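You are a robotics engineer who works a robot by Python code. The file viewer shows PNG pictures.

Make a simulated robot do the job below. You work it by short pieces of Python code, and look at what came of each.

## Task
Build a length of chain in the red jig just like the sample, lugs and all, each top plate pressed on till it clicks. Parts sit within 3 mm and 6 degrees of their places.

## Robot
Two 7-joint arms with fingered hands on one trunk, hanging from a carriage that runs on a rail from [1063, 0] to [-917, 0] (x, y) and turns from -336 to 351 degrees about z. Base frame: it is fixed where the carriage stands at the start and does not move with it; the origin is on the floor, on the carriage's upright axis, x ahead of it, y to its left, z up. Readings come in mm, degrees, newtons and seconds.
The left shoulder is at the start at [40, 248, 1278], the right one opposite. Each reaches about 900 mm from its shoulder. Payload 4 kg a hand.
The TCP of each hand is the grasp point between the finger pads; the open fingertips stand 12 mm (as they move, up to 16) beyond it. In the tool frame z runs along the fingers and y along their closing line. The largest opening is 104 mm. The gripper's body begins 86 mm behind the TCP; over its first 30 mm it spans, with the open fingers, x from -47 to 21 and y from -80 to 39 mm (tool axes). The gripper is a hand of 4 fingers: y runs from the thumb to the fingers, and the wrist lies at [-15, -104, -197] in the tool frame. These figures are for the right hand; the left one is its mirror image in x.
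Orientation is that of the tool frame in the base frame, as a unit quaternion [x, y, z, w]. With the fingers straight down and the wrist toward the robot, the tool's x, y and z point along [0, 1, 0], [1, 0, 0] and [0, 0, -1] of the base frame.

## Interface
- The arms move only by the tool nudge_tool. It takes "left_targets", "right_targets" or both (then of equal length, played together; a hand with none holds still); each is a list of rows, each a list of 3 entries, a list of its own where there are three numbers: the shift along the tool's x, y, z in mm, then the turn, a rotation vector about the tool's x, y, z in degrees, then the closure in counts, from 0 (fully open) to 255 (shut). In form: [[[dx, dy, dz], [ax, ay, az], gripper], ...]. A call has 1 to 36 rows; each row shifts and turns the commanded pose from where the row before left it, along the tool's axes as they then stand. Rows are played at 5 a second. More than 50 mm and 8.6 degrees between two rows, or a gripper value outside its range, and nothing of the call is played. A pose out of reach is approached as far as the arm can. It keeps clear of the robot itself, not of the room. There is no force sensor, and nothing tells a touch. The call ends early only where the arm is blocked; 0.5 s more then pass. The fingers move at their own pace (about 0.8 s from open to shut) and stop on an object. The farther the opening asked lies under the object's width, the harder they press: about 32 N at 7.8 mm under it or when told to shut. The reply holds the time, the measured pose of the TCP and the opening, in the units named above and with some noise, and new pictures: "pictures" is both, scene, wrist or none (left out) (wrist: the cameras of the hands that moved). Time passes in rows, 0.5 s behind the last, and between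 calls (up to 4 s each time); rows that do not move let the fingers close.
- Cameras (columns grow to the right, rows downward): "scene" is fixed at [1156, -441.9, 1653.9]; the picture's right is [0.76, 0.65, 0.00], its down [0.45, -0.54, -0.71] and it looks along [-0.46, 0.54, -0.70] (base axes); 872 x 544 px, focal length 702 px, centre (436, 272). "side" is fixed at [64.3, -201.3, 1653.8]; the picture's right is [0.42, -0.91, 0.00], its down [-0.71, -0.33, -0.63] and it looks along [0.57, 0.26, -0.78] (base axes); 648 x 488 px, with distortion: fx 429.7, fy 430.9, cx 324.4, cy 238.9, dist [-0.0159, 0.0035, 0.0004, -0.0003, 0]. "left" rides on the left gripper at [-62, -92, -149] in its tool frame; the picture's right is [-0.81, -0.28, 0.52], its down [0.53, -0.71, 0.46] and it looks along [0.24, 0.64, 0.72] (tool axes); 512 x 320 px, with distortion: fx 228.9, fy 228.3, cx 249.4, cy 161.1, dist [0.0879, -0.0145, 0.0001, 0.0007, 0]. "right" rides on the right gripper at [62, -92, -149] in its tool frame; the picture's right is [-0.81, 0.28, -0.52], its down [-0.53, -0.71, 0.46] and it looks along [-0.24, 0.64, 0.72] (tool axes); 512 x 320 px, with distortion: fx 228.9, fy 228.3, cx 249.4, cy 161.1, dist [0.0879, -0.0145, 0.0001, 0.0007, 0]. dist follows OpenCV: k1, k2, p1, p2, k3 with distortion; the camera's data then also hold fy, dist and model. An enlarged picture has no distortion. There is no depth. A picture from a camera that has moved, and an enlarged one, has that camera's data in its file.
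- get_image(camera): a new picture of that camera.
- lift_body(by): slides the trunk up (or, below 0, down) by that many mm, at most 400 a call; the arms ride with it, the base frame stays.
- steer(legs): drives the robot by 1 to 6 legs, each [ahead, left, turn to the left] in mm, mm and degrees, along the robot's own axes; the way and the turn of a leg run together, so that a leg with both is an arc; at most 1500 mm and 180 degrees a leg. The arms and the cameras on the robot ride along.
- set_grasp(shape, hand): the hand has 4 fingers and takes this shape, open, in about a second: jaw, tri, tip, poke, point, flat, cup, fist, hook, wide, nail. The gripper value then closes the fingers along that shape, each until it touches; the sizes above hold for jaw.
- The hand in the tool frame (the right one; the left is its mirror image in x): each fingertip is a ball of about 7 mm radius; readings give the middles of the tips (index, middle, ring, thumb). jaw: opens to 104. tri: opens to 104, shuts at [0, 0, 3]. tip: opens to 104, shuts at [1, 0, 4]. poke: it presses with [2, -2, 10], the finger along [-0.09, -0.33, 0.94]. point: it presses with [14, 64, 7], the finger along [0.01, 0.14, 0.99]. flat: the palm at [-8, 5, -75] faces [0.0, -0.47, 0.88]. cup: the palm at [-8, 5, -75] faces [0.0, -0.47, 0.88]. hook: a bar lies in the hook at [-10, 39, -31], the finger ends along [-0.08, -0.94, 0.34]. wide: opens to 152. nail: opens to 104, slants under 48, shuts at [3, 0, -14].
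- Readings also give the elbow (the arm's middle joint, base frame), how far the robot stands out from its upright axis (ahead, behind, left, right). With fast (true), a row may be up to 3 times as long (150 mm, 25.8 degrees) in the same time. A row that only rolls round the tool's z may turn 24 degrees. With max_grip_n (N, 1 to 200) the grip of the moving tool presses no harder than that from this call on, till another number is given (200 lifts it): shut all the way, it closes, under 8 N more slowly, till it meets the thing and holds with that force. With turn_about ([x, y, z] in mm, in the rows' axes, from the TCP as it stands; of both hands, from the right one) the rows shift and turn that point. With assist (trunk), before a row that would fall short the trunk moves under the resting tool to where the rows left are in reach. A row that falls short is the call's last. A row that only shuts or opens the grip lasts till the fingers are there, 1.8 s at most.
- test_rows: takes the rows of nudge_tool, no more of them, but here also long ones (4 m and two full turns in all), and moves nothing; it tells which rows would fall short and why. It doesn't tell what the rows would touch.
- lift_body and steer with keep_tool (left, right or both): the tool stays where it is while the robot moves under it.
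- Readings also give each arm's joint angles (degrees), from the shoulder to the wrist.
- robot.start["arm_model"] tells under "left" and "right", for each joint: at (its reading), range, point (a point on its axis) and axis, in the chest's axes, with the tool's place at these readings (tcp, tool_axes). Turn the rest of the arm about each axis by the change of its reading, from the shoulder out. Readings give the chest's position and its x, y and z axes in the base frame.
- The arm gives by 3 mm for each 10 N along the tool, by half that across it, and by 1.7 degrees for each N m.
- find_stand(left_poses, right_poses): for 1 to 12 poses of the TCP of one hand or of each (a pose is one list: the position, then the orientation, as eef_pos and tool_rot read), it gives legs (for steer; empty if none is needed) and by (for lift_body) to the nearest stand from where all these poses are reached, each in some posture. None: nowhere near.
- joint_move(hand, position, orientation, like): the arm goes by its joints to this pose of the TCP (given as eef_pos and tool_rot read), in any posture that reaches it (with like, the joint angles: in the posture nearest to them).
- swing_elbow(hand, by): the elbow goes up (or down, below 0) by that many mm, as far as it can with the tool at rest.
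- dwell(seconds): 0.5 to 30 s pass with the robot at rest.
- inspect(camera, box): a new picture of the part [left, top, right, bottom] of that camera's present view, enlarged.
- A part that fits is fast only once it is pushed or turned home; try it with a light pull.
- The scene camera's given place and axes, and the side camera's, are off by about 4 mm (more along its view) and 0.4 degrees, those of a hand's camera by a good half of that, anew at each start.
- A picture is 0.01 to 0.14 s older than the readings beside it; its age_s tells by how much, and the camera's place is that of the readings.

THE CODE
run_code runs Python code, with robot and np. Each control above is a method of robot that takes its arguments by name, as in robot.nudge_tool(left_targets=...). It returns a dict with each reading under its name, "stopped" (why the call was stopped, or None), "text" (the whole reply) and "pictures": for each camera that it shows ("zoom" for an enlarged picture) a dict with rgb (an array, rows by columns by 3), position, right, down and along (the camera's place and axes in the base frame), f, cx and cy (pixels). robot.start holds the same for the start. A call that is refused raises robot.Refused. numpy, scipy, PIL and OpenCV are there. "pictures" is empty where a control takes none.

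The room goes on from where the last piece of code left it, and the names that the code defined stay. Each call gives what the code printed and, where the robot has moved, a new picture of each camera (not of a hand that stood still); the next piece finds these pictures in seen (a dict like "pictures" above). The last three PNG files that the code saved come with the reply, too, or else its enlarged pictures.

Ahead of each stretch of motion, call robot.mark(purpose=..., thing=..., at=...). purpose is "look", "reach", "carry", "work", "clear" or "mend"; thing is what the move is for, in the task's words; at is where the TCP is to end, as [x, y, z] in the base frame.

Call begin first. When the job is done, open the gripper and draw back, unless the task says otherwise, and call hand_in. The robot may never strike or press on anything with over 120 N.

Request:
begin()

```text
The code runs in /workdir/runs/start0.
t: 0.0
left_eef_pos: [433.5, 281.8, 1107.2]
left_tool_rot: [0.707, 0.707, 0.0, 0.0]
left_finger_gap: 103.4
left_shape: jaw
left_fingertips: [[-6.4, 58.5, 3.1], [10.5, 58.9, 3.6], [28.2, 60.8, 0.3], [0.4, -59.1, 1.7]]
left_joint angles: [17.7, 28.9, 2.6, 139.2, 31.3, -115.0, 22.0]
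left_elbow: [153.9, 406.7, 1015.4]
right_eef_pos: [480.9, -191.8, 1029.2]
right_tool_rot: [0.707, 0.707, 0.001, 0.0]
right_finger_gap: 103.7
right_shape: jaw
right_fingertips: [[6.0, 57.6, 2.6], [-11.0, 58.7, 4.0], [-27.9, 58.2, 0.0], [0.1, -58.0, 1.7]]
right_joint angles: [24.2, 36.8, -26.7, 129.9, 25.4, -98.5, 41.9]
right_elbow: [175.7, -431.5, 1044.5]
trunk travel left (down, up): [-400.0, 363.0]
robot x, y, heading: [2.0, 1.2, 0.1]
stands out: [557.0, 94.0, 480.0, 510.0]
chest position: [-0.3, -0.9, 1277.6]
chest axes: [[1.0, 0.0, 0.0], [0.0, 1.0, 0.0], [0.0, 0.0, 1.0]]
at 0 s; pictures: scene, right, left, side
```

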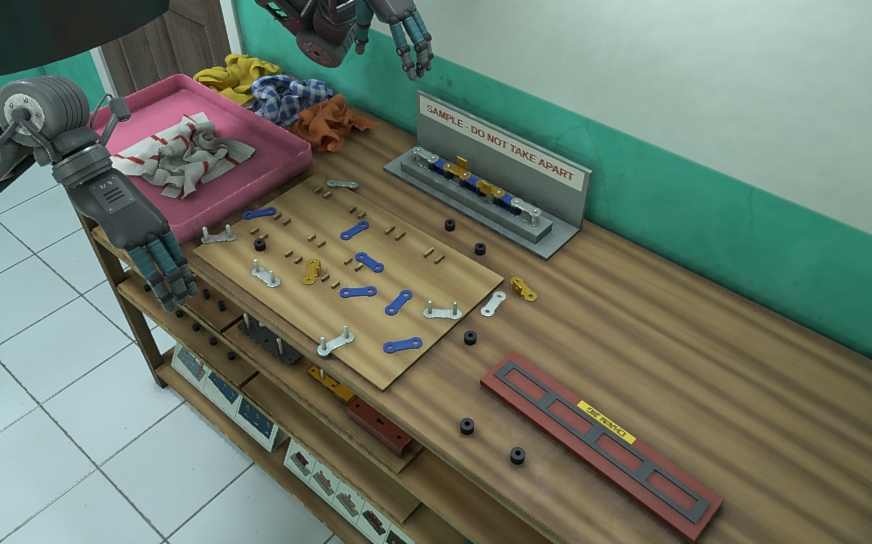

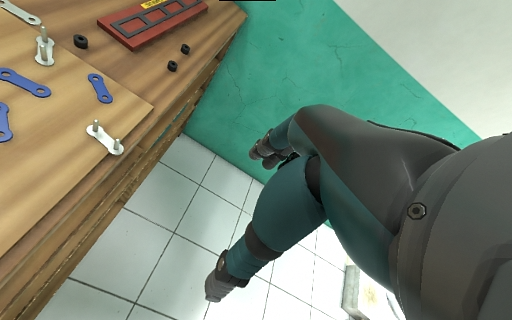

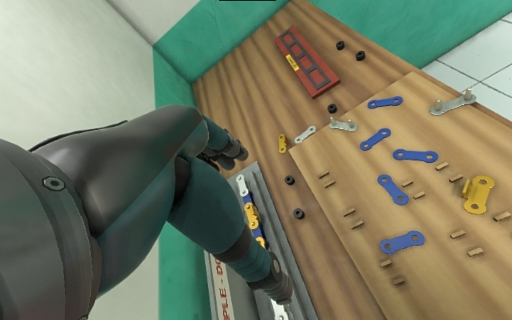

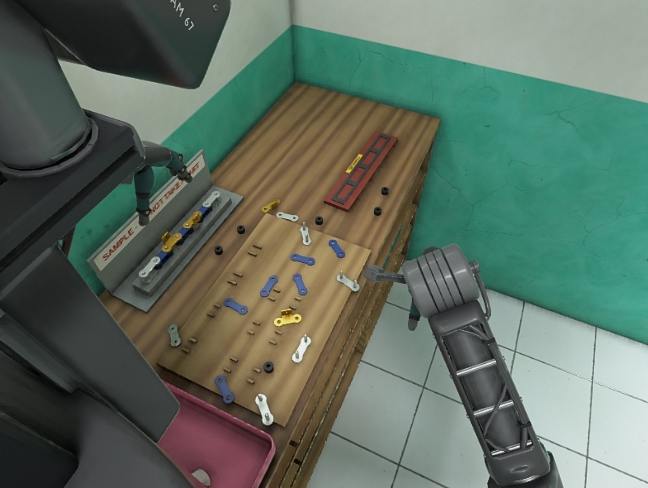

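```python
import json
print(robot.start.keys())
for k,v in robot.start.items():
    if k not in('pictures','text'): print(k, v)
for k,p in robot.start['pictures'].items():
    print(k,{a:b for a,b in p.items() if a!='rgb'})
r=robot.inspect(camera='scene', box=[400,120,560,250])
r=robot.inspect(camera='side', box=[125,180,245,300])
r=robot.inspect(camera='scene', box=[470,340,730,544])
```

```text
dict_keys(['stopped', 'text', 't', 'left_eef_pos', 'left_tool_rot', 'left_finger_gap', 'left_shape', 'left_fingertips', 'left_joint angles', 'left_elbow', 'right_eef_pos', 'right_tool_rot', 'right_finger_gap', 'right_shape', 'right_fingertips', 'right_joint angles', 'right_elbow', 'trunk travel left (down, up)', 'robot x, y, heading', 'stands out', 'chest position', 'chest axes', 'pictures', 'arm_model'])
stopped None
t 0.0
left_eef_pos [433.5, 281.8, 1107.2]
left_tool_rot [0.707, 0.707, 0.0, 0.0]
left_finger_gap 103.4
left_shape jaw
left_fingertips [[-6.4, 58.5, 3.1], [10.5, 58.9, 3.6], [28.2, 60.8, 0.3], [0.4, -59.1, 1.7]]
left_joint angles [17.7, 28.9, 2.6, 139.2, 31.3, -115.0, 22.0]
left_elbow [153.9, 406.7, 1015.4]
right_eef_pos [480.9, -191.8, 1029.2]
right_tool_rot [0.707, 0.707, 0.001, 0.0]
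right_finger_gap 103.7
right_shape jaw
right_fingertips [[6.0, 57.6, 2.6], [-11.0, 58.7, 4.0], [-27.9, 58.2, 0.0], [0.1, -58.0, 1.7]]
right_joint angles [24.2, 36.8, -26.7, 129.9, 25.4, -98.5, 41.9]
right_elbow [175.7, -431.5, 1044.5]
trunk travel left (down, up) [-400.0, 363.0]
robot x, y, heading [2.0, 1.2, 0.1]
stands out [557.0, 94.0, 480.0, 510.0]
chest position [-0.3, -0.9, 1277.6]
chest axes [[1.0, 0.0, 0.0], [0.0, 1.0, 0.0], [0.0, 0.0, 1.0]]
arm_model {'left': {'at': [17.72, 28.89, 2.59, 139.19, 31.28, -115.05, 22.03], 'range': [[-66.0, 170.0], [-23.0, 147.0], [-147.0, 147.0], [2.0, 144.0], [-164.0, 164.0], [-115.0, 115.0], [-172.0, 172.0]], 'point': [[40.0, 176.5, 0.0], [40.0, 248.3, 0.0], [65.9, 295.3, -81.2], [155.5, 406.3, -260.6], [229.7, 378.7, -174.9], [329.1, 297.4, 26.7], [362.2, 297.4, -17.2]], 'axis': [[0.0, -1.0, 0.0], [0.9526, 0.0, 0.3043], [-0.2664, -0.4831, 0.834], [0.1899, -0.8746, -0.446], [-0.416, 0.3398, -0.8435], [-0.2995, -0.927, -0.2257], [-0.6018, -0.0001, 0.7987]], 'slides': [False, False, False, False, False, False, False], 'tcp': [433.5, 282.4, -170.6], 'tool_axes': [[-0.0001, 1.0, 0.0], [1.0, 0.0001, -0.0001], [-0.0001, 0.0, -1.0]]}, 'right': {'at': [24.24, 36.84, -26.67, 129.95, 25.37, -98.55, 41.86], 'range': [[-66.0, 170.0], [-23.0, 147.0], [-147.0, 147.0], [2.0, 144.0], [-164.0, 164.0], [-115.0, 115.0], [-172.0, 172.0]], 'point': [[40.0, -176.5, 0.0], [40.0, -248.3, 0.0], [72.0, -306.6, -71.0], [175.1, -431.8, -233.0], [257.2, -364.5, -184.6], [376.3, -206.7, -50.4], [409.4, -206.7, -94.3]], 'axis': [[0.0, -1.0, 0.0], [-0.9118, 0.0, -0.4106], [0.3286, -0.5996, -0.7297], [0.1893, -0.7152, 0.6728], [0.4983, 0.6604, 0.5617], [0.5335, -0.7443, 0.4017], [0.6018, 0.0002, -0.7987]], 'slides': [False, False, False, False, False, False, False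], 'tcp': [480.7, -191.7, -247.6], 'tool_axes': [[-0.0007, 1.0, -0.0003], [1.0, 0.0007, -0.0001], [-0.0001, -0.0003, -1.0]]}}
scene {'position': array([1156. , -441.9, 1653.9]), 'right': array([0.7633, 0.646 , 0.    ]), 'down': array([ 0.4537, -0.5361, -0.7119]), 'along': array([-0.4599,  0.5434, -0.7023]), 'f': 701.9, 'cx': 436.0, 'cy': 272.0, 'age_s': 0.054}
right {'position': array([ 389.5, -129.2, 1179.1]), 'right': array([ 0.2748, -0.8111,  0.5163]), 'down': array([-0.7137, -0.5319, -0.4558]), 'along': array([ 0.6443, -0.2433, -0.725 ]), 'f': 228.9, 'cx': 249.4, 'cy': 161.1, 'fy': 228.3, 'dist': array([ 0.0879, -0.0145,  0.0001,  0.0007,  0.    ]), 'model': 'radial', 'age_s': 0.04}
left {'position': array([ 340.2,  222.3, 1257.7]), 'right': array([-0.2755, -0.8108, -0.5165]), 'down': array([-0.7126,  0.5328, -0.4563]), 'along': array([ 0.6452,  0.2424, -0.7245]), 'f': 228.9, 'cx': 249.4, 'cy': 161.1, 'fy': 228.3, 'dist': array([ 0.0879, -0.0145,  0.0001,  0.0007,  0.    ]), 'model': 'radial', 'age_s': 0.031}
side {'position': array([  64.3, -201.3, 1653.8]), 'right': array([ 0.4181, -0.9084,  0.    ]), 'down': array([-0.7066, -0.3253, -0.6284]), 'along': array([ 0.5708,  0.2628, -0.7779]), 'f': 429.7, 'cx': 324.4, 'cy': 238.9, 'fy': 430.9, 'dist': array([-0.0159,  0.0035,  0.0004, -0.0003,  0.    ]), 'model': 'radial', 'age_s': 0.046}
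at 0 s; pictures: 002_zoom.png, 003_zoom.png, 004_zoom.png
```

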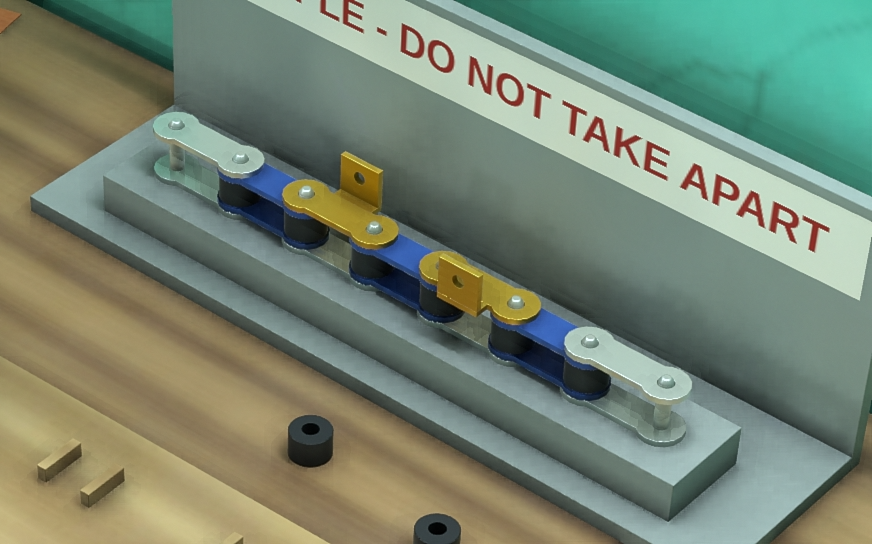

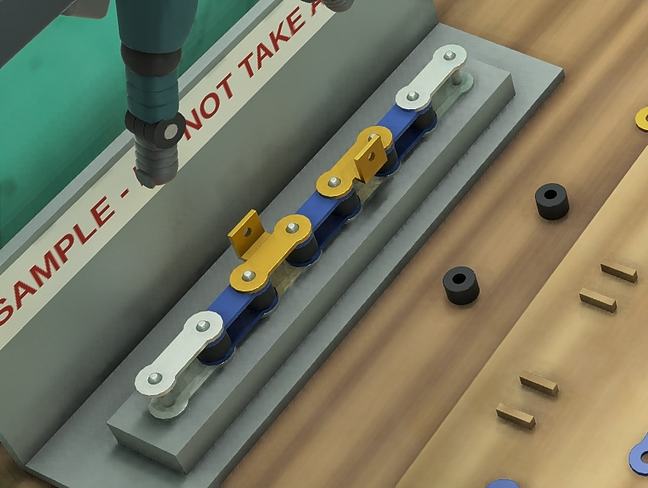

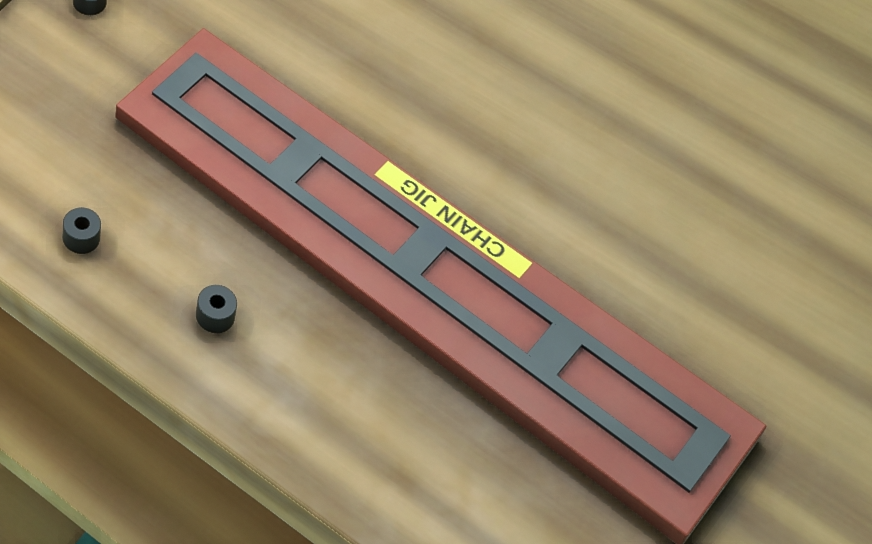

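```python
Z={}
Z['s1']=robot.inspect(camera='scene', box=[185,165,405,302])['pictures']['zoom']
Z['s2']=robot.inspect(camera='scene', box=[300,240,545,393])['pictures']['zoom']
Z['d1']=robot.inspect(camera='side', box=[150,260,370,426])['pictures']['zoom']
print({a:b for a,b in Z['s1'].items() if a!='rgb'})
print({a:b for a,b in Z['d1'].items() if a!='rgb'})
import os; print(os.listdir('.'))
```

```text
{'position': array([1156. , -441.9, 1653.9]), 'right': array([0.7633, 0.646 , 0.    ]), 'down': array([ 0.4537, -0.5361, -0.7119]), 'along': array([-0.4599,  0.5434, -0.7023]), 'f': 2782.1, 'cx': 994.9, 'cy': 424.6, 'age_s': 0.054}
{'position': array([  64.3, -201.3, 1653.8]), 'right': array([ 0.4181, -0.9084,  0.    ]), 'down': array([-0.7066, -0.3253, -0.6284]), 'along': array([ 0.5708,  0.2628, -0.7779]), 'f': 1259.7, 'cx': 513.5, 'cy': -61.7, 'age_s': 0.046}
['now.json', '.link', '.new', '.mark', '.shown', 'printed.txt', 'pics']
at 0 s; pictures: 005_zoom.png, 006_zoom.png, 007_zoom.png
```

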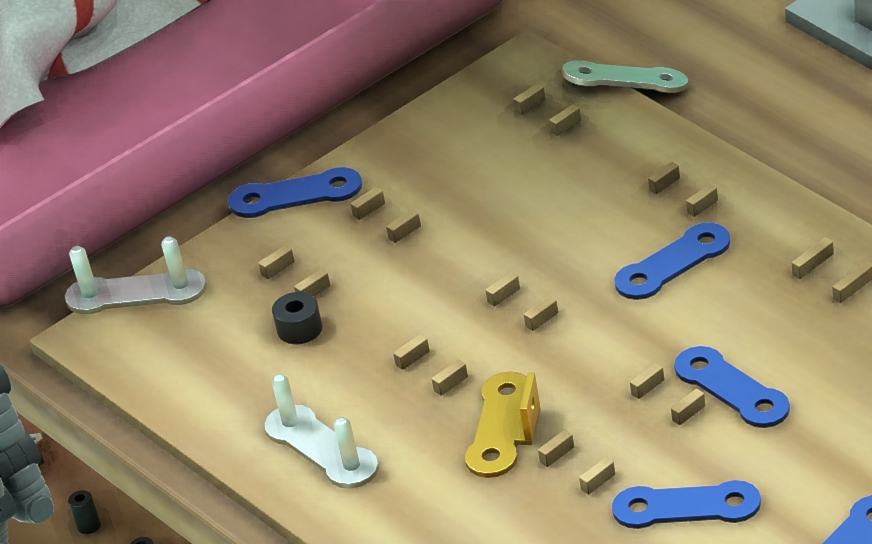

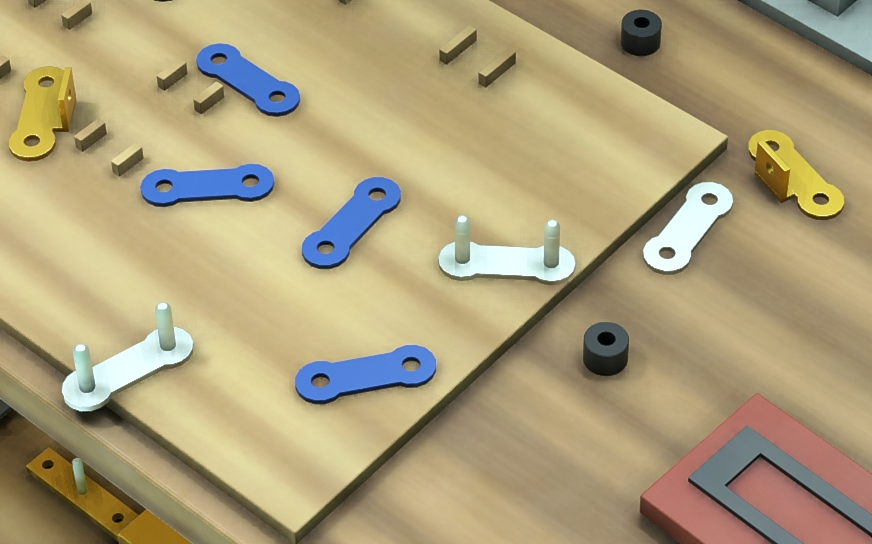

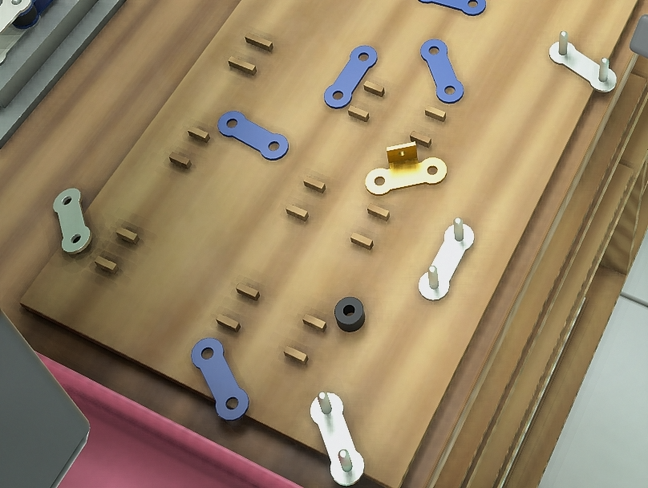

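```python
import cv2
from PIL import Image, ImageDraw
from scipy.spatial.transform import Rotation as Rot
from scipy.optimize import least_squares
np.set_printoptions(precision=2,suppress=True,linewidth=160)
def ray(p,uv):
    u,v=uv
    x=(u-p['cx'])/p['f']; y=(v-p['cy'])/p.get('fy',p['f'])
    if 'dist' in p:
        K=np.array([[p['f'],0,p['cx']],[0,p.get('fy',p['f']),p['cy']],[0,0,1.]])
        x,y=cv2.undistortPoints(np.array([[[u,v]]],float),K,np.array(p['dist'],float))[0,0]
    d=x*np.array(p['right'])+y*np.array(p['down'])+np.array(p['along'])
    return np.array(p['position'],float),d/np.linalg.norm(d)
def proj(p,X):
    X=np.atleast_2d(np.array(X,float))-p['position']
    c=np.stack([X@p['right'],X@p['down'],X@p['along']],1)
    x=c[:,0]/c[:,2];y=c[:,1]/c[:,2]
    if 'dist' in p:
        k1,k2,p1,p2,k3=p['dist']; r2=x*x+y*y; s=1+k1*r2+k2*r2**2+k3*r2**3
        x,y=x*s+2*p1*x*y+p2*(r2+2*x*x), y*s+p1*(r2+2*y*y)+2*p2*x*y
    return np.stack([x*p['f']+p['cx'],y*p.get('fy',p['f'])+p['cy']],1)
def tri(*obs):
    A=np.zeros((3,3));b=np.zeros(3);R=[ray(p,uv) for p,uv in obs]
    for o,d in R:
        M=np.eye(3)-np.outer(d,d);A+=M;b+=M@o
    X=np.linalg.solve(A,b)
    return X,[float(np.linalg.norm(np.cross(X-o,d))) for o,d in R]
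def onz(p,uv,z):
    o,d=ray(p,uv);return o+d*(z-o[2])/d[2]
S0=robot.start['pictures']
for n,a,b in [('blueA1',(251,198),(232,402)),('blueA2',(338,182),(207,353)),('blueB1',(639,279),(273,146)),('blueB2',(706,238),(231,124)),('pin1',(78,250),(344,453)),('pin2',(169,240),(323,396)),('steel1',(584,70),(75,237)),('steel2',(666,77),(67,201)),('lug1',(490,454),(432,170)),('lug2',(506,388),(379,181)),('rol',(295,305),(349,309))]:
    print(n,*tri((Z['s1'],a),(Z['d1'],b)))
for n,a,b in [('jig1',(512,352),(324,203)),('jig2',(480,381),(349,208)),('jig3',(724,501),(375,132))]:
    print(n,*tri((S0['scene'],a),(S0['side'],b)))
print(os.listdir('pics'))
```

```text
blueA1 [245.96  90.9  816.57] [4.957499739692867, 4.957499739692969]
blueA2 [267.16 124.91 815.62] [5.311859472829334, 5.311859472829335]
blueB1 [423.11 168.84 814.17] [5.378305456460054, 5.378305456460086]
blueB2 [426.33 208.6  813.91] [5.599595439348481, 5.59959543934847]
pin1 [242.97   1.87 841.99] [5.331858516766894, 5.331858516767021]
pin2 [268.35  31.91 841.82] [5.587716099153013, 5.587716099153021]
steel1 [297.85 255.85 819.86] [5.03965825366862, 5.039658253668737]
steel2 [322.21 285.86 809.13] [6.008235674763908, 6.0082356747635615]
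lug1 [454.74  49.55 814.81] [5.006155742442841, 5.006155742443077]
lug2 [430.19  81.24 814.91] [5.148207888647286, 5.148207888647207]
rol [330.55  49.23 827.45] [5.234897778844011, 5.2348977788439495]
jig1 [804.02 146.19 806.6 ] [7.663894800521923, 7.6638948005219065]
jig2 [804.    69.86 816.35] [3.5678740520635737, 3.5678740520635506]
jig3 [1156.15  127.38  804.48] [5.524013678475832, 5.524013678475913]
['001_scene.png', '001_right.png', '007_zoom.json', '004_zoom.png', '000_scene.png', '003_zoom.json', '005_zoom.png', '000_left.json', '001_right.json', '000_left.png', '002_zoom.json', '000_scene.json', '007_zoom.png', '001_side.png', '001_side.json', '000_right.png', '001_left.png', '001_left.json', '006_zoom.json', '006_zoom.png', '004_zoom.json', '000_side.json', '003_zoom.png', '002_zoom.png', '005_zoom.json', '001_scene.json', '000_right.json', '000_side.png']
at 0 s; pictures: none, as the robot has not moved
```

```python
def zoom(cam,cx,cy,k=6):
    W,H={'scene':(872,544),'side':(648,488),'left':(512,320),'right':(512,320)}[cam]
    w,h=W/k,H/k
    l=int(round(min(max(cx-w/2,0),W-w)));t=int(round(min(max(cy-h/2,0),H-h)))
    r=robot.inspect(camera=cam,box=[l,t,min(W,l+int(round(w))),min(H,t+int(round(h)))])
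    p=r['pictures']['zoom'];p['cam']=cam
    return p
def save(name,p,box=None,k=1,pts=None):
    a=p['rgb'] if isinstance(p,dict) else p
    im=Image.fromarray(np.asarray(a).astype(np.uint8))
    if box is None: box=(0,0,im.width,im.height)
    im=im.crop(box).resize((int((box[2]-box[0])*k),int((box[3]-box[1])*k)),Image.BICUBIC)
    if pts is not None:
        d=ImageDraw.Draw(im)
        for u,v in pts:
            u=(u+.5-box[0])*k-.5;v=(v+.5-box[1])*k-.5
            d.ellipse([u-1,v-1,u+1,v+1],fill=(255,0,0))
    im.save(name+'.png')
Z['samA']=zoom('scene',450,170)
Z['samB']=zoom('scene',510,205)
Z['pinS']=zoom('scene',470,305)
save('a',Z['samA'],(200,100,620,400),2.4)
save('b',Z['samB'],(300,150,720,450),2.4)
save('c',Z['pinS'],None,1.3)
print(Z['samA']['rgb'].shape, Z['samA']['f'], Z['samA']['cx'],Z['samA']['cy'])
print(open('pics/001_scene.json').read())
print(open('now.json').read()[:600])
```

```text
(544, 872, 3) 4196.0 355.3 878.8
{"position": [1156.0, -441.9, 1653.9], "right": [0.7633, 0.646, 0.0], "down": [0.4537, -0.5361, -0.7119], "along": [-0.4599, 0.5434, -0.7023], "f": 701.9, "cx": 436.0, "cy": 272.0, "age_s": 0.054}
{"scene": "pics/001_scene", "right": "pics/001_right", "left": "pics/001_left", "side": "pics/001_side"}
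at 0 s; pictures: a.png, b.png, c.png
```

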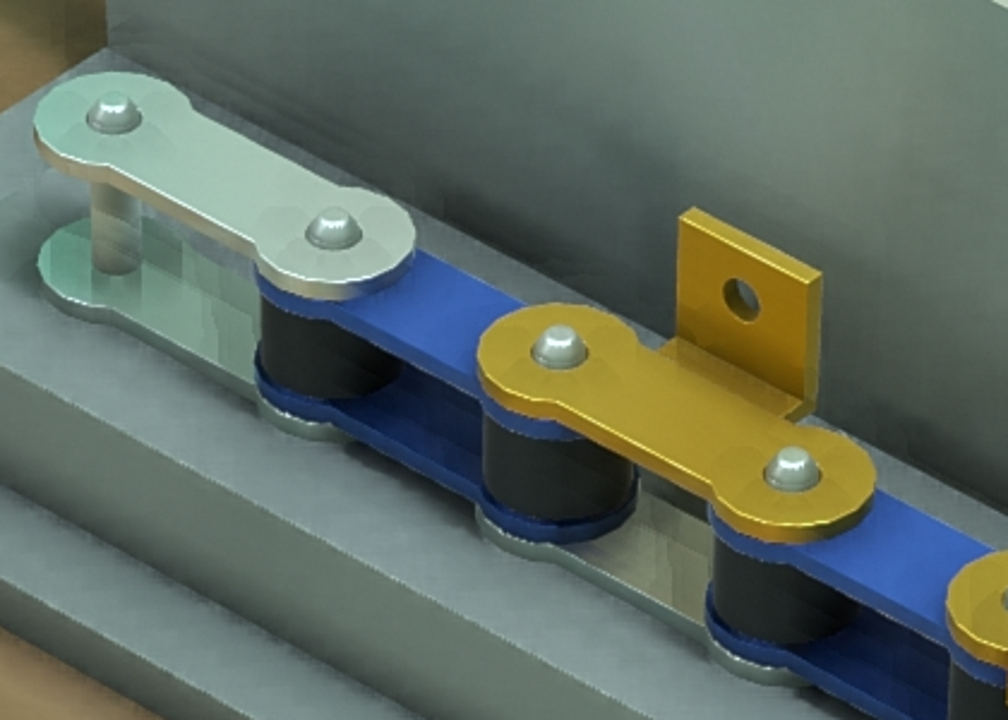

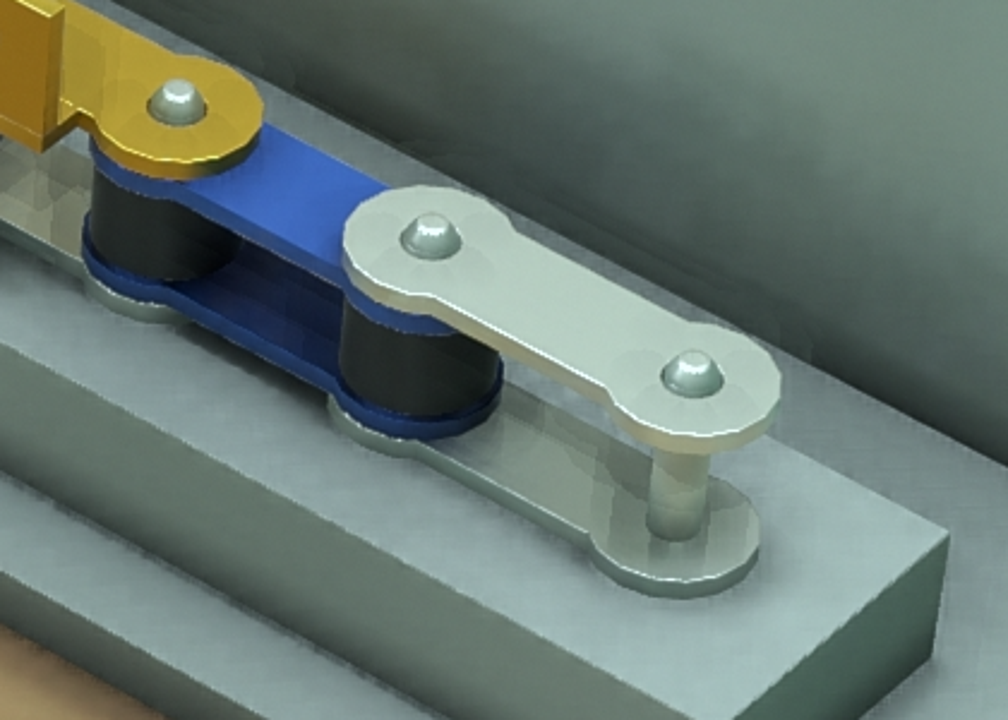

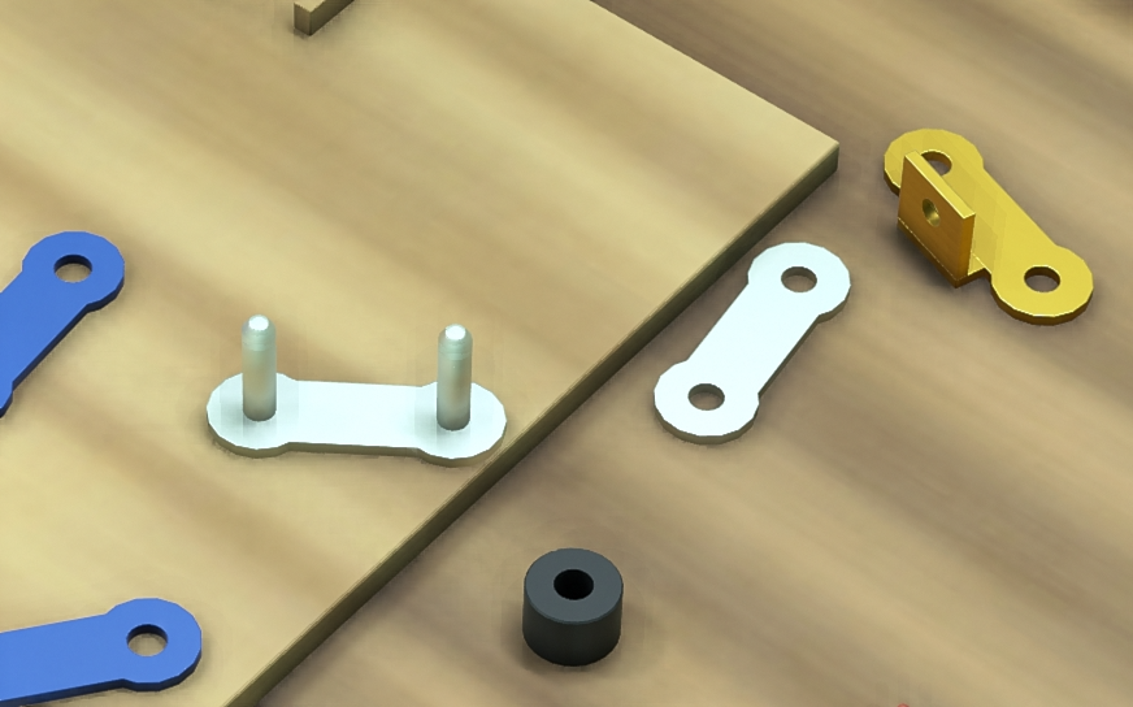

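```python
# rough list of parts from scene picture
sc=S0['scene']
rough={'B1':(259,213),'B2':(354,230),'B3':(369,262),'B4':(358,292),'B5':(399,302),'B6':(403,345),
'S1':(342,184),'S2':(493,304),'Y1':(311,272),'Y2':(524,289),
'P1':(218,239),'P2':(266,277),'P3':(336,344),'P4':(442,314),
'R1':(260,243),'R2':(450,223),'R3':(480,247),'R4':(470,336),'R5':(467,424),'R6':(517,453)}
XR={k:onz(sc,v,815) for k,v in rough.items()}
for k,v in XR.items(): print(k,v)
PZ={}
for k,X in XR.items():
    for cam in ['scene','side','left','right']:
        p=S0[cam]
        if (X-p['position'])@p['along']<50: continue
        u,v=proj(p,X)[0]
        H,W=p['rgb'].shape[:2]
        if 8<u<W-8 and 8<v<H-8:
            PZ[k,cam]=zoom(cam,u,v,6 if cam in('scene','side') else 5)
print(len(PZ))
def sheet(name,ims,cols,k=1):
    h=max(i.shape[0] for i in ims);w=max(i.shape[1] for i in ims)
    rows=(len(ims)+cols-1)//cols
    A=np.zeros((rows*h,cols*w,3),np.uint8)
    for i,im in enumerate(ims):
        A[(i//cols)*h:(i//cols)*h+im.shape[0],(i%cols)*w:(i%cols)*w+im.shape[1]]=im
    if k!=1: A=cv2.resize(A,None,fx=k,fy=k,interpolation=cv2.INTER_AREA if k<1 else cv2.INTER_CUBIC)
    Image.fromarray(A).save(name+'.png')
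def lab(im,t):
    im=np.ascontiguousarray(im).copy();cv2.putText(im,t,(5,22),cv2.FONT_HERSHEY_SIMPLEX,.8,(255,0,0),2);return im
sheet('a',[lab(p['rgb'],k[0]) for k,p in PZ.items() if k[1]=='left'],4,.7)
sheet('b',[lab(p['rgb'],k[0]) for k,p in PZ.items() if k[1]=='right'],3,.8)
```

```text
B1 [254.34 113.78 815.  ]
B2 [423.26 193.93 815.  ]
B3 [502.46 151.22 815.  ]
B4 [538.6   87.89 815.  ]
B5 [605.59 115.02 815.  ]
B6 [671.25  52.22 815.  ]
S1 [308.95 275.28 815.  ]
S2 [725.3  210.51 815.  ]
Y1 [444.27  69.77 815.  ]
Y2 [744.2  270.93 815.  ]
P1 [255.05  19.63 815.  ]
P2 [395.17  12.46 815.  ]
P3 [591.08 -13.03 815.  ]
P4 [675.99 140.17 815.  ]
R1 [320.65  61.23 815.  ]
R2 [543.67 321.3  815.  ]
R3 [625.34 305.35 815.  ]
R4 [738.79 133.04 815.  ]
R5 [834.79   4.59 815.  ]
R6 [914.7   12.37 815.  ]
62
at 0 s; pictures: a.png, b.png
```

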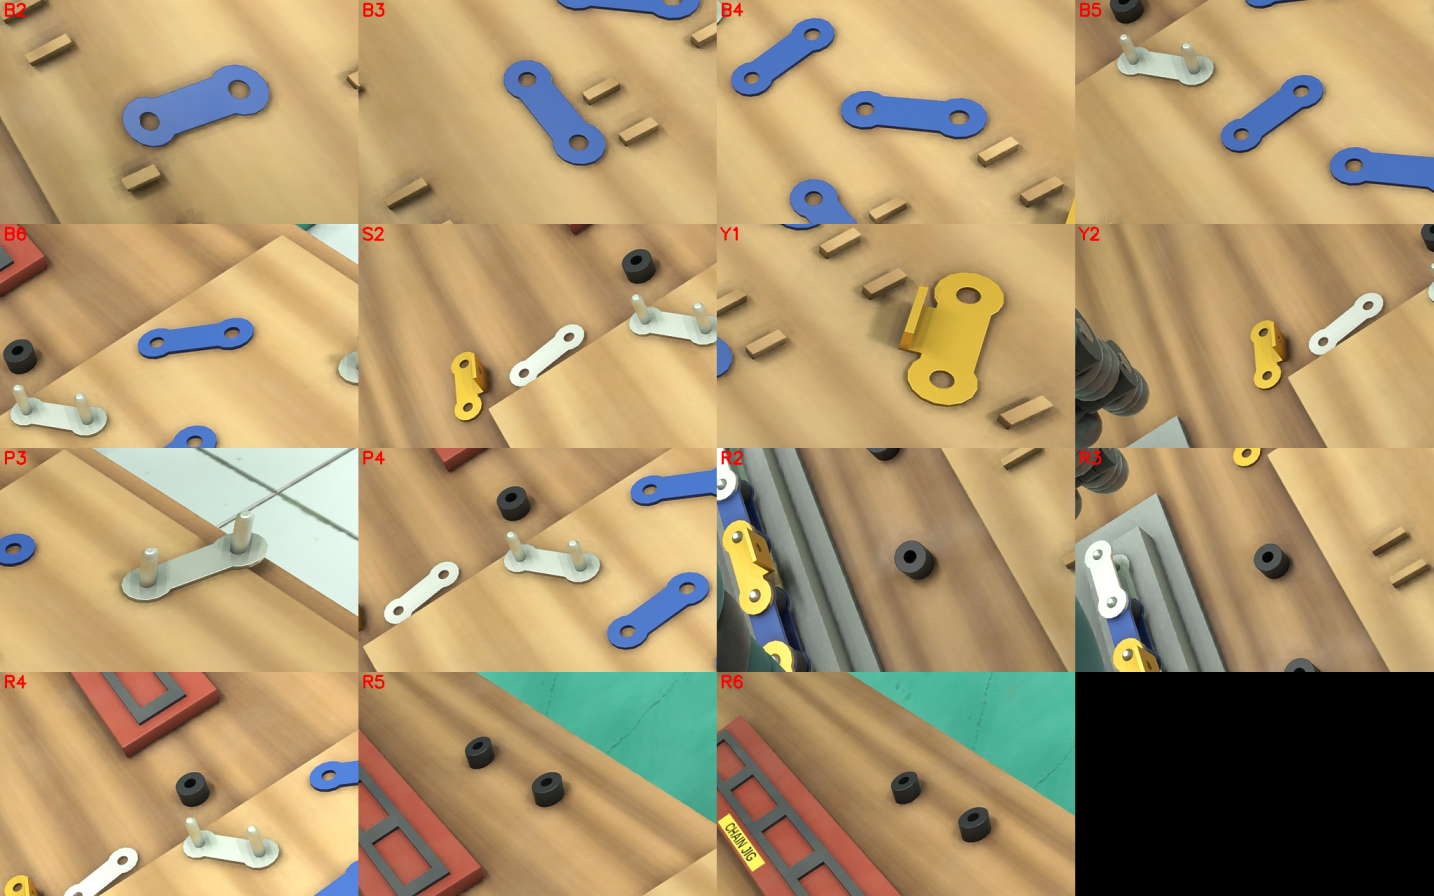

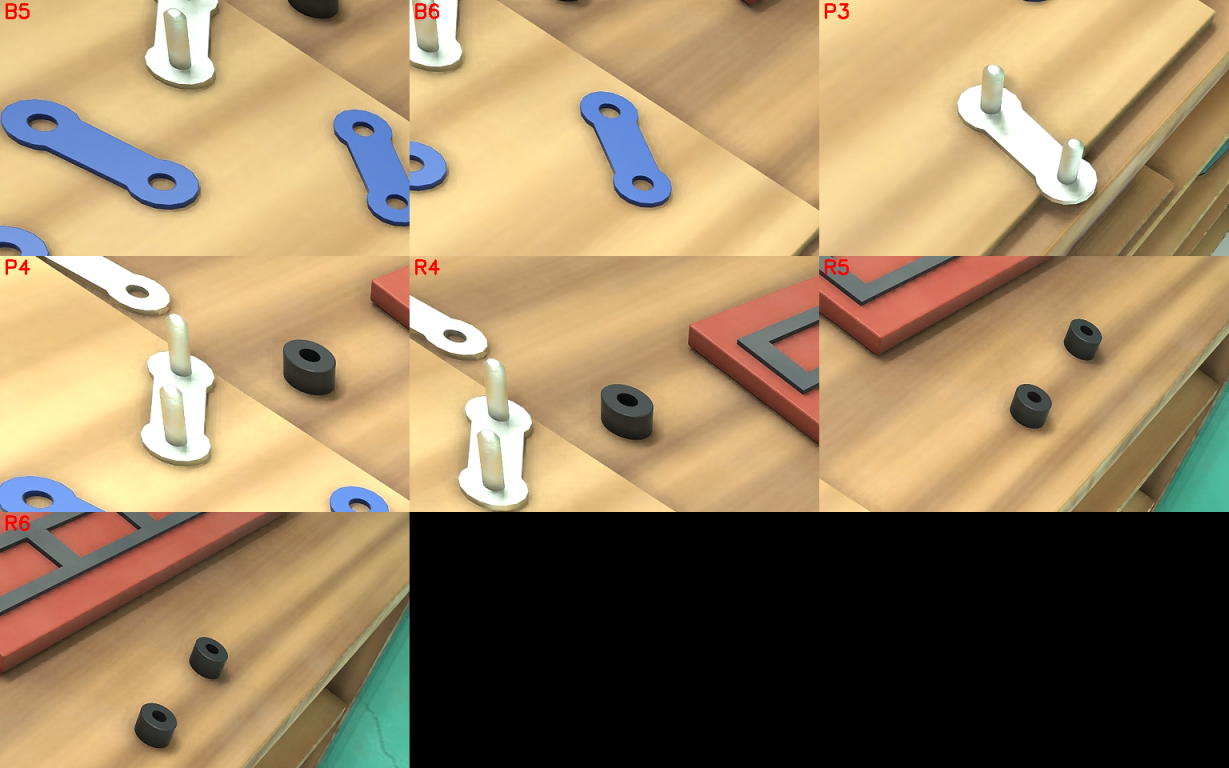

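```python
def cc(p,X,w,h):
    u,v=proj(p,X)[0];a=p['rgb'];H,W=a.shape[:2]
    l=int(min(max(u-w/2,0),W-w));t=int(min(max(v-h/2,0),H-h))
    return a[t:t+h,l:l+w]
sheet('a',[lab(cc(p,XR[k[0]],290,250),k[0]) for k,p in PZ.items() if k[1]=='scene'],5,1)
sheet('b',[lab(cc(p,XR[k[0]],290,250),k[0]) for k,p in PZ.items() if k[1]=='side'],5,1)
```

```text
at 0 s; pictures: a.png, b.png
```

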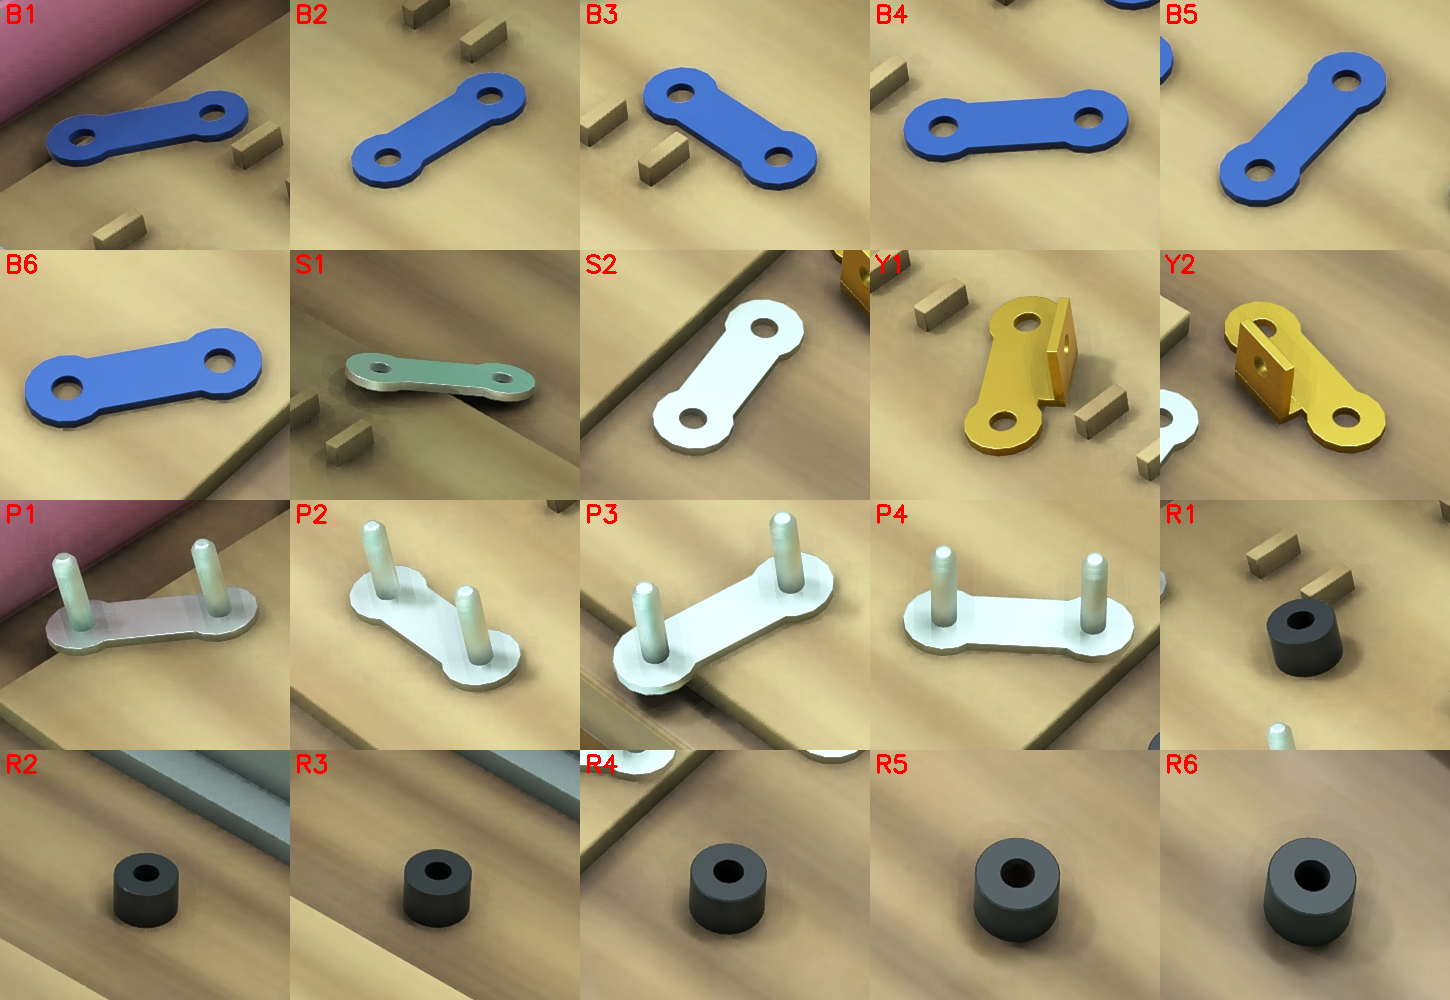

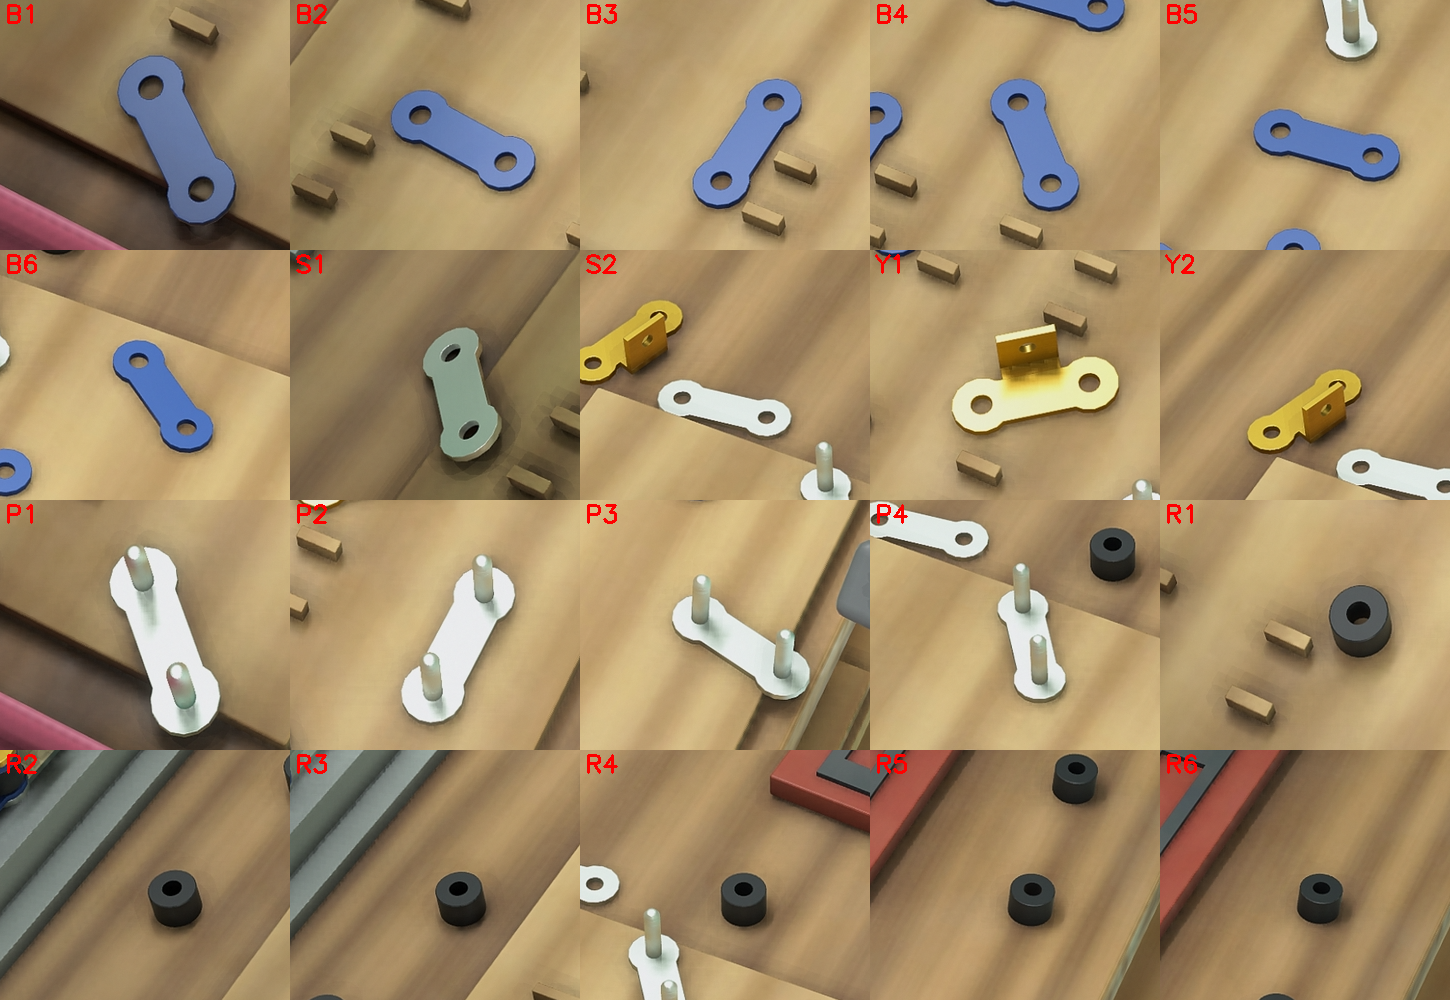

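```python
def ccoff(p,X,w,h):
    u,v=proj(p,X)[0];a=p['rgb'];H,W=a.shape[:2]
    return int(min(max(u-w/2,0),W-w)),int(min(max(v-h/2,0),H-h))
clk={'scene':dict(B1=[(82,135),(212,112)],B2=[(387,157),(489,96)],B3=[(680,92),(778,156)],B4=[(944,126),(1088,117)],B5=[(1260,170),(1346,80)],B6=[(67,387),(219,360)],S1=[(380,368),(501,377)],S2=[(693,418),(763,327)],Y1=[(1003,421),(1028,321)],Y2=[(1263,326),(1346,417)],P1=[(64,557),(202,543)],P2=[(373,525),(466,591)],P3=[(645,588),(783,517)],P4=[(943,551),(1095,559)],R1=[(1300,620)],R2=[(146,873)],R3=[(437,871)],R4=[(728,871)],R5=[(1017,873)],R6=[(1312,875)]),
'side':dict(B1=[(201,189),(150,87)],B2=[(505,161),(420,114)],B3=[(721,181),(773,101)],B4=[(1051,183),(1018,102)],B5=[(1373,156),(1280,131)],B6=[(186,428),(138,360)],S1=[(469,431),(451,351)],S2=[(766,417),(682,398)],Y1=[(1089,382),(981,404)],Y2=[(1271,432),(1337,386)],P1=[(178,668),(135,552)],P2=[(429,659),(481,561)],P3=[(785,634),(701,580)],P4=[(1038,639),(1021,567)],R1=[(1358,612)],R2=[(172,888)],R3=[(458,888)],R4=[(743,885)],R5=[(1032,888)],R6=[(1321,888)]),
'left':dict(B2=[(238,89),(149,121)],B3=[(578,142),(527,79)],B4=[(959,118),(865,109)],B5=[(1301,90),(1241,134)],B6=[(232,332),(157,342)],S2=[(570,335),(523,373)],Y1=[(968,295),(941,379)],Y2=[(1267,375),(1264,332)],P3=[(246,514),(151,551)],P4=[(576,543),(513,535)],R2=[(910,556)],R3=[(1268,557)],R4=[(189,782)],R5=[(545,782)],R6=[(974,817)]),
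'right':dict(B5=[(161,183),(43,122)],B6=[(643,183),(609,110)],P3=[(1075,142),(993,69)],P4=[(169,388),(177,319)],R4=[(627,399)],R5=[(1034,397)],R6=[(212,649)])}
OBS=[]
for cam,d in clk.items():
    for k,l in d.items():
        p=PZ[k,cam]
        for i,(u,v) in enumerate(l):
            if cam in('scene','side'):
                ox,oy=ccoff(p,XR[k],290,250);uv=(u%290+ox+.5,v%250+oy+.5)
            else:
                s=.7 if cam=='left' else .8
                uv=(((u+.5)/s)%512,((v+.5)/s)%320)
            OBS.append(((k,i),p,uv))
CAL={c:np.zeros(6) for c in ['scene','side','left','right']}
def cal(p,C=None):
    c=(C or CAL)[p['cam']]
    R=np.stack([p['right'],p['down'],p['along']],1).astype(float)
    U,_,Vt=np.linalg.svd(R);R=U@Vt
    q=dict(p);q['position']=np.array(p['position'])+R@c[:3]
    R2=R@Rot.from_rotvec(np.radians(c[3:])).as_matrix()
    q['right'],q['down'],q['along']=R2.T
    return q
keys=sorted({o[0] for o in OBS})
X0=np.array([tri(*[(p,uv) for kk,p,uv in OBS if kk==k])[0] for k in keys])
cams=list(CAL)
sig={'scene':np.array([3,3,5,.3,.3,.3]),'side':np.array([3,3,5,.3,.3,.3]),'left':np.array([1.7,1.7,2.5,.18,.18,.18]),'right':np.array([1.7,1.7,2.5,.18,.18,.18])}
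def res(x):
    C={c:x[6*i:6*i+6] for i,c in enumerate(cams)}
    X=x[24:].reshape(-1,3);r=[]
    for k,p,uv in OBS:
        r+=list((proj(cal(p,C),X[keys.index(k)])[0]-uv)/1.0)
    for c in cams: r+=list(C[c]/sig[c])
    zb=[X[keys.index((b,i))][2] for b in ['B1','B2','B3','B4','B5','B6'] for i in (0,1)]
    r+=list((np.array(zb)-np.mean(zb))/.1)
    zb=[X[keys.index((b,0))][2] for b in ['R2','R3','R4','R5','R6']]
    r+=list((np.array(zb)-np.mean(zb))/.1)
    return np.array(r)
sol=least_squares(res,np.r_[np.zeros(24),X0.ravel()],loss='soft_l1')
for i,c in enumerate(cams): CAL[c]=sol.x[6*i:6*i+6];print(c,CAL[c])
XP=dict(zip(keys,sol.x[24:].reshape(-1,3)))
print('rms',np.sqrt(np.mean(sol.fun[:2*len(OBS)]**2)))
for k in rough:
    if k[0]=='R': print(k,XP[k,0])
    else:
        d=XP[k,1]-XP[k,0];print(k,XP[k,0],XP[k,1],round(np.linalg.norm(d),2),round(np.degrees(np.arctan2(d[1],d[0])),1))
cov=np.linalg.inv(sol.jac.T@sol.jac);print(np.sqrt(np.diag(cov))[:36])
```

```text
scene [-1.7   3.06 -0.11 -0.25 -0.02 -0.06]
side [-3.22 -1.09 -1.68  0.1   0.04 -0.06]
left [ 0.04 -0.66  0.91  0.07 -0.11 -0.03]
right [-0.25  0.13 -1.14  0.19  0.04 -0.16]
rms 7.759625247705451
B1 [246.16  91.46 808.73] [267.88 125.26 808.72] 40.17 57.3
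B2 [424.8  168.67 808.72] [428.41 208.43 808.72] 39.92 84.8
B3 [484.74 146.87 808.73] [524.85 146.17 808.74] 40.12 -1.0
B4 [525.84  69.22 808.71] [553.99  97.58 808.72] 39.96 45.2
B5 [609.33  89.52 808.7 ] [605.01 129.35 808.73] 40.07 96.2
B6 [660.34  31.23 808.72] [684.23  63.54 808.73] 40.18 53.5
S1 [298.15 257.   811.68] [323.38 286.55 803.48] 39.72 49.5
S2 [725.29 193.71 800.02] [719.45 233.82 799.68] 40.53 98.3
Y1 [457.17  49.33 808.75] [432.58  81.27 808.86] 40.31 127.6
Y2 [721.33 280.95 800.11] [759.37 267.6  799.54] 40.32 -19.3
P1 [244.03   1.69 835.6 ] [269.55  31.99 835.23] 39.62 49.9
P2 [376.81   7.11 834.97] [416.69   7.1  834.59] 39.88 -0.0
P3 [586.49 -36.4  835.05] [595.89   2.62 834.89] 40.14 76.5
P4 [661.   124.66 835.07] [693.54 148.33 834.77] 40.24 36.0
R1 [331.57  48.98 820.  ]
R2 [546.56 314.44 810.68]
R3 [627.84 299.6  810.68]
R4 [741.55 128.63 810.73]
R5 [837.32  -0.46 810.69]
R6 [918.12   7.61 810.66]
[2.47 2.97 3.72 0.11 0.1  0.11 2.12 2.1  2.66 0.12 0.11 0.1  1.4  1.53 1.81 0.12 0.14 0.11 1.37 1.36 1.88 0.14 0.12 0.15 1.71 1.49 2.66 1.69 1.51 2.66 1.64
 1.51 2.66 1.66 1.59 2.66]
at 0 s; pictures: none, as the robot has not moved
```

```python
for (k,p,uv),r in zip(OBS,sol.fun[:2*len(OBS)].reshape(-1,2)):
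    if np.linalg.norm(r)>1.5: print(k,p['cam'],r)
```

```text
('R4', 0) scene [2.27 0.17]
('R4', 0) side [-0.02  2.77]
('S2', 0) left [-0.92  1.57]
('S2', 1) left [1.83 0.01]
('P4', 0) left [-4.48 -0.49]
('P4', 1) left [-2.87 -1.65]
('R4', 0) left [1.07 1.51]
('R5', 0) left [3.18 0.18]
('R6', 0) left [-98.77 -51.67]
('B5', 0) right [ 1.02 -1.68]
at 0 s; pictures: none, as the robot has not moved
```

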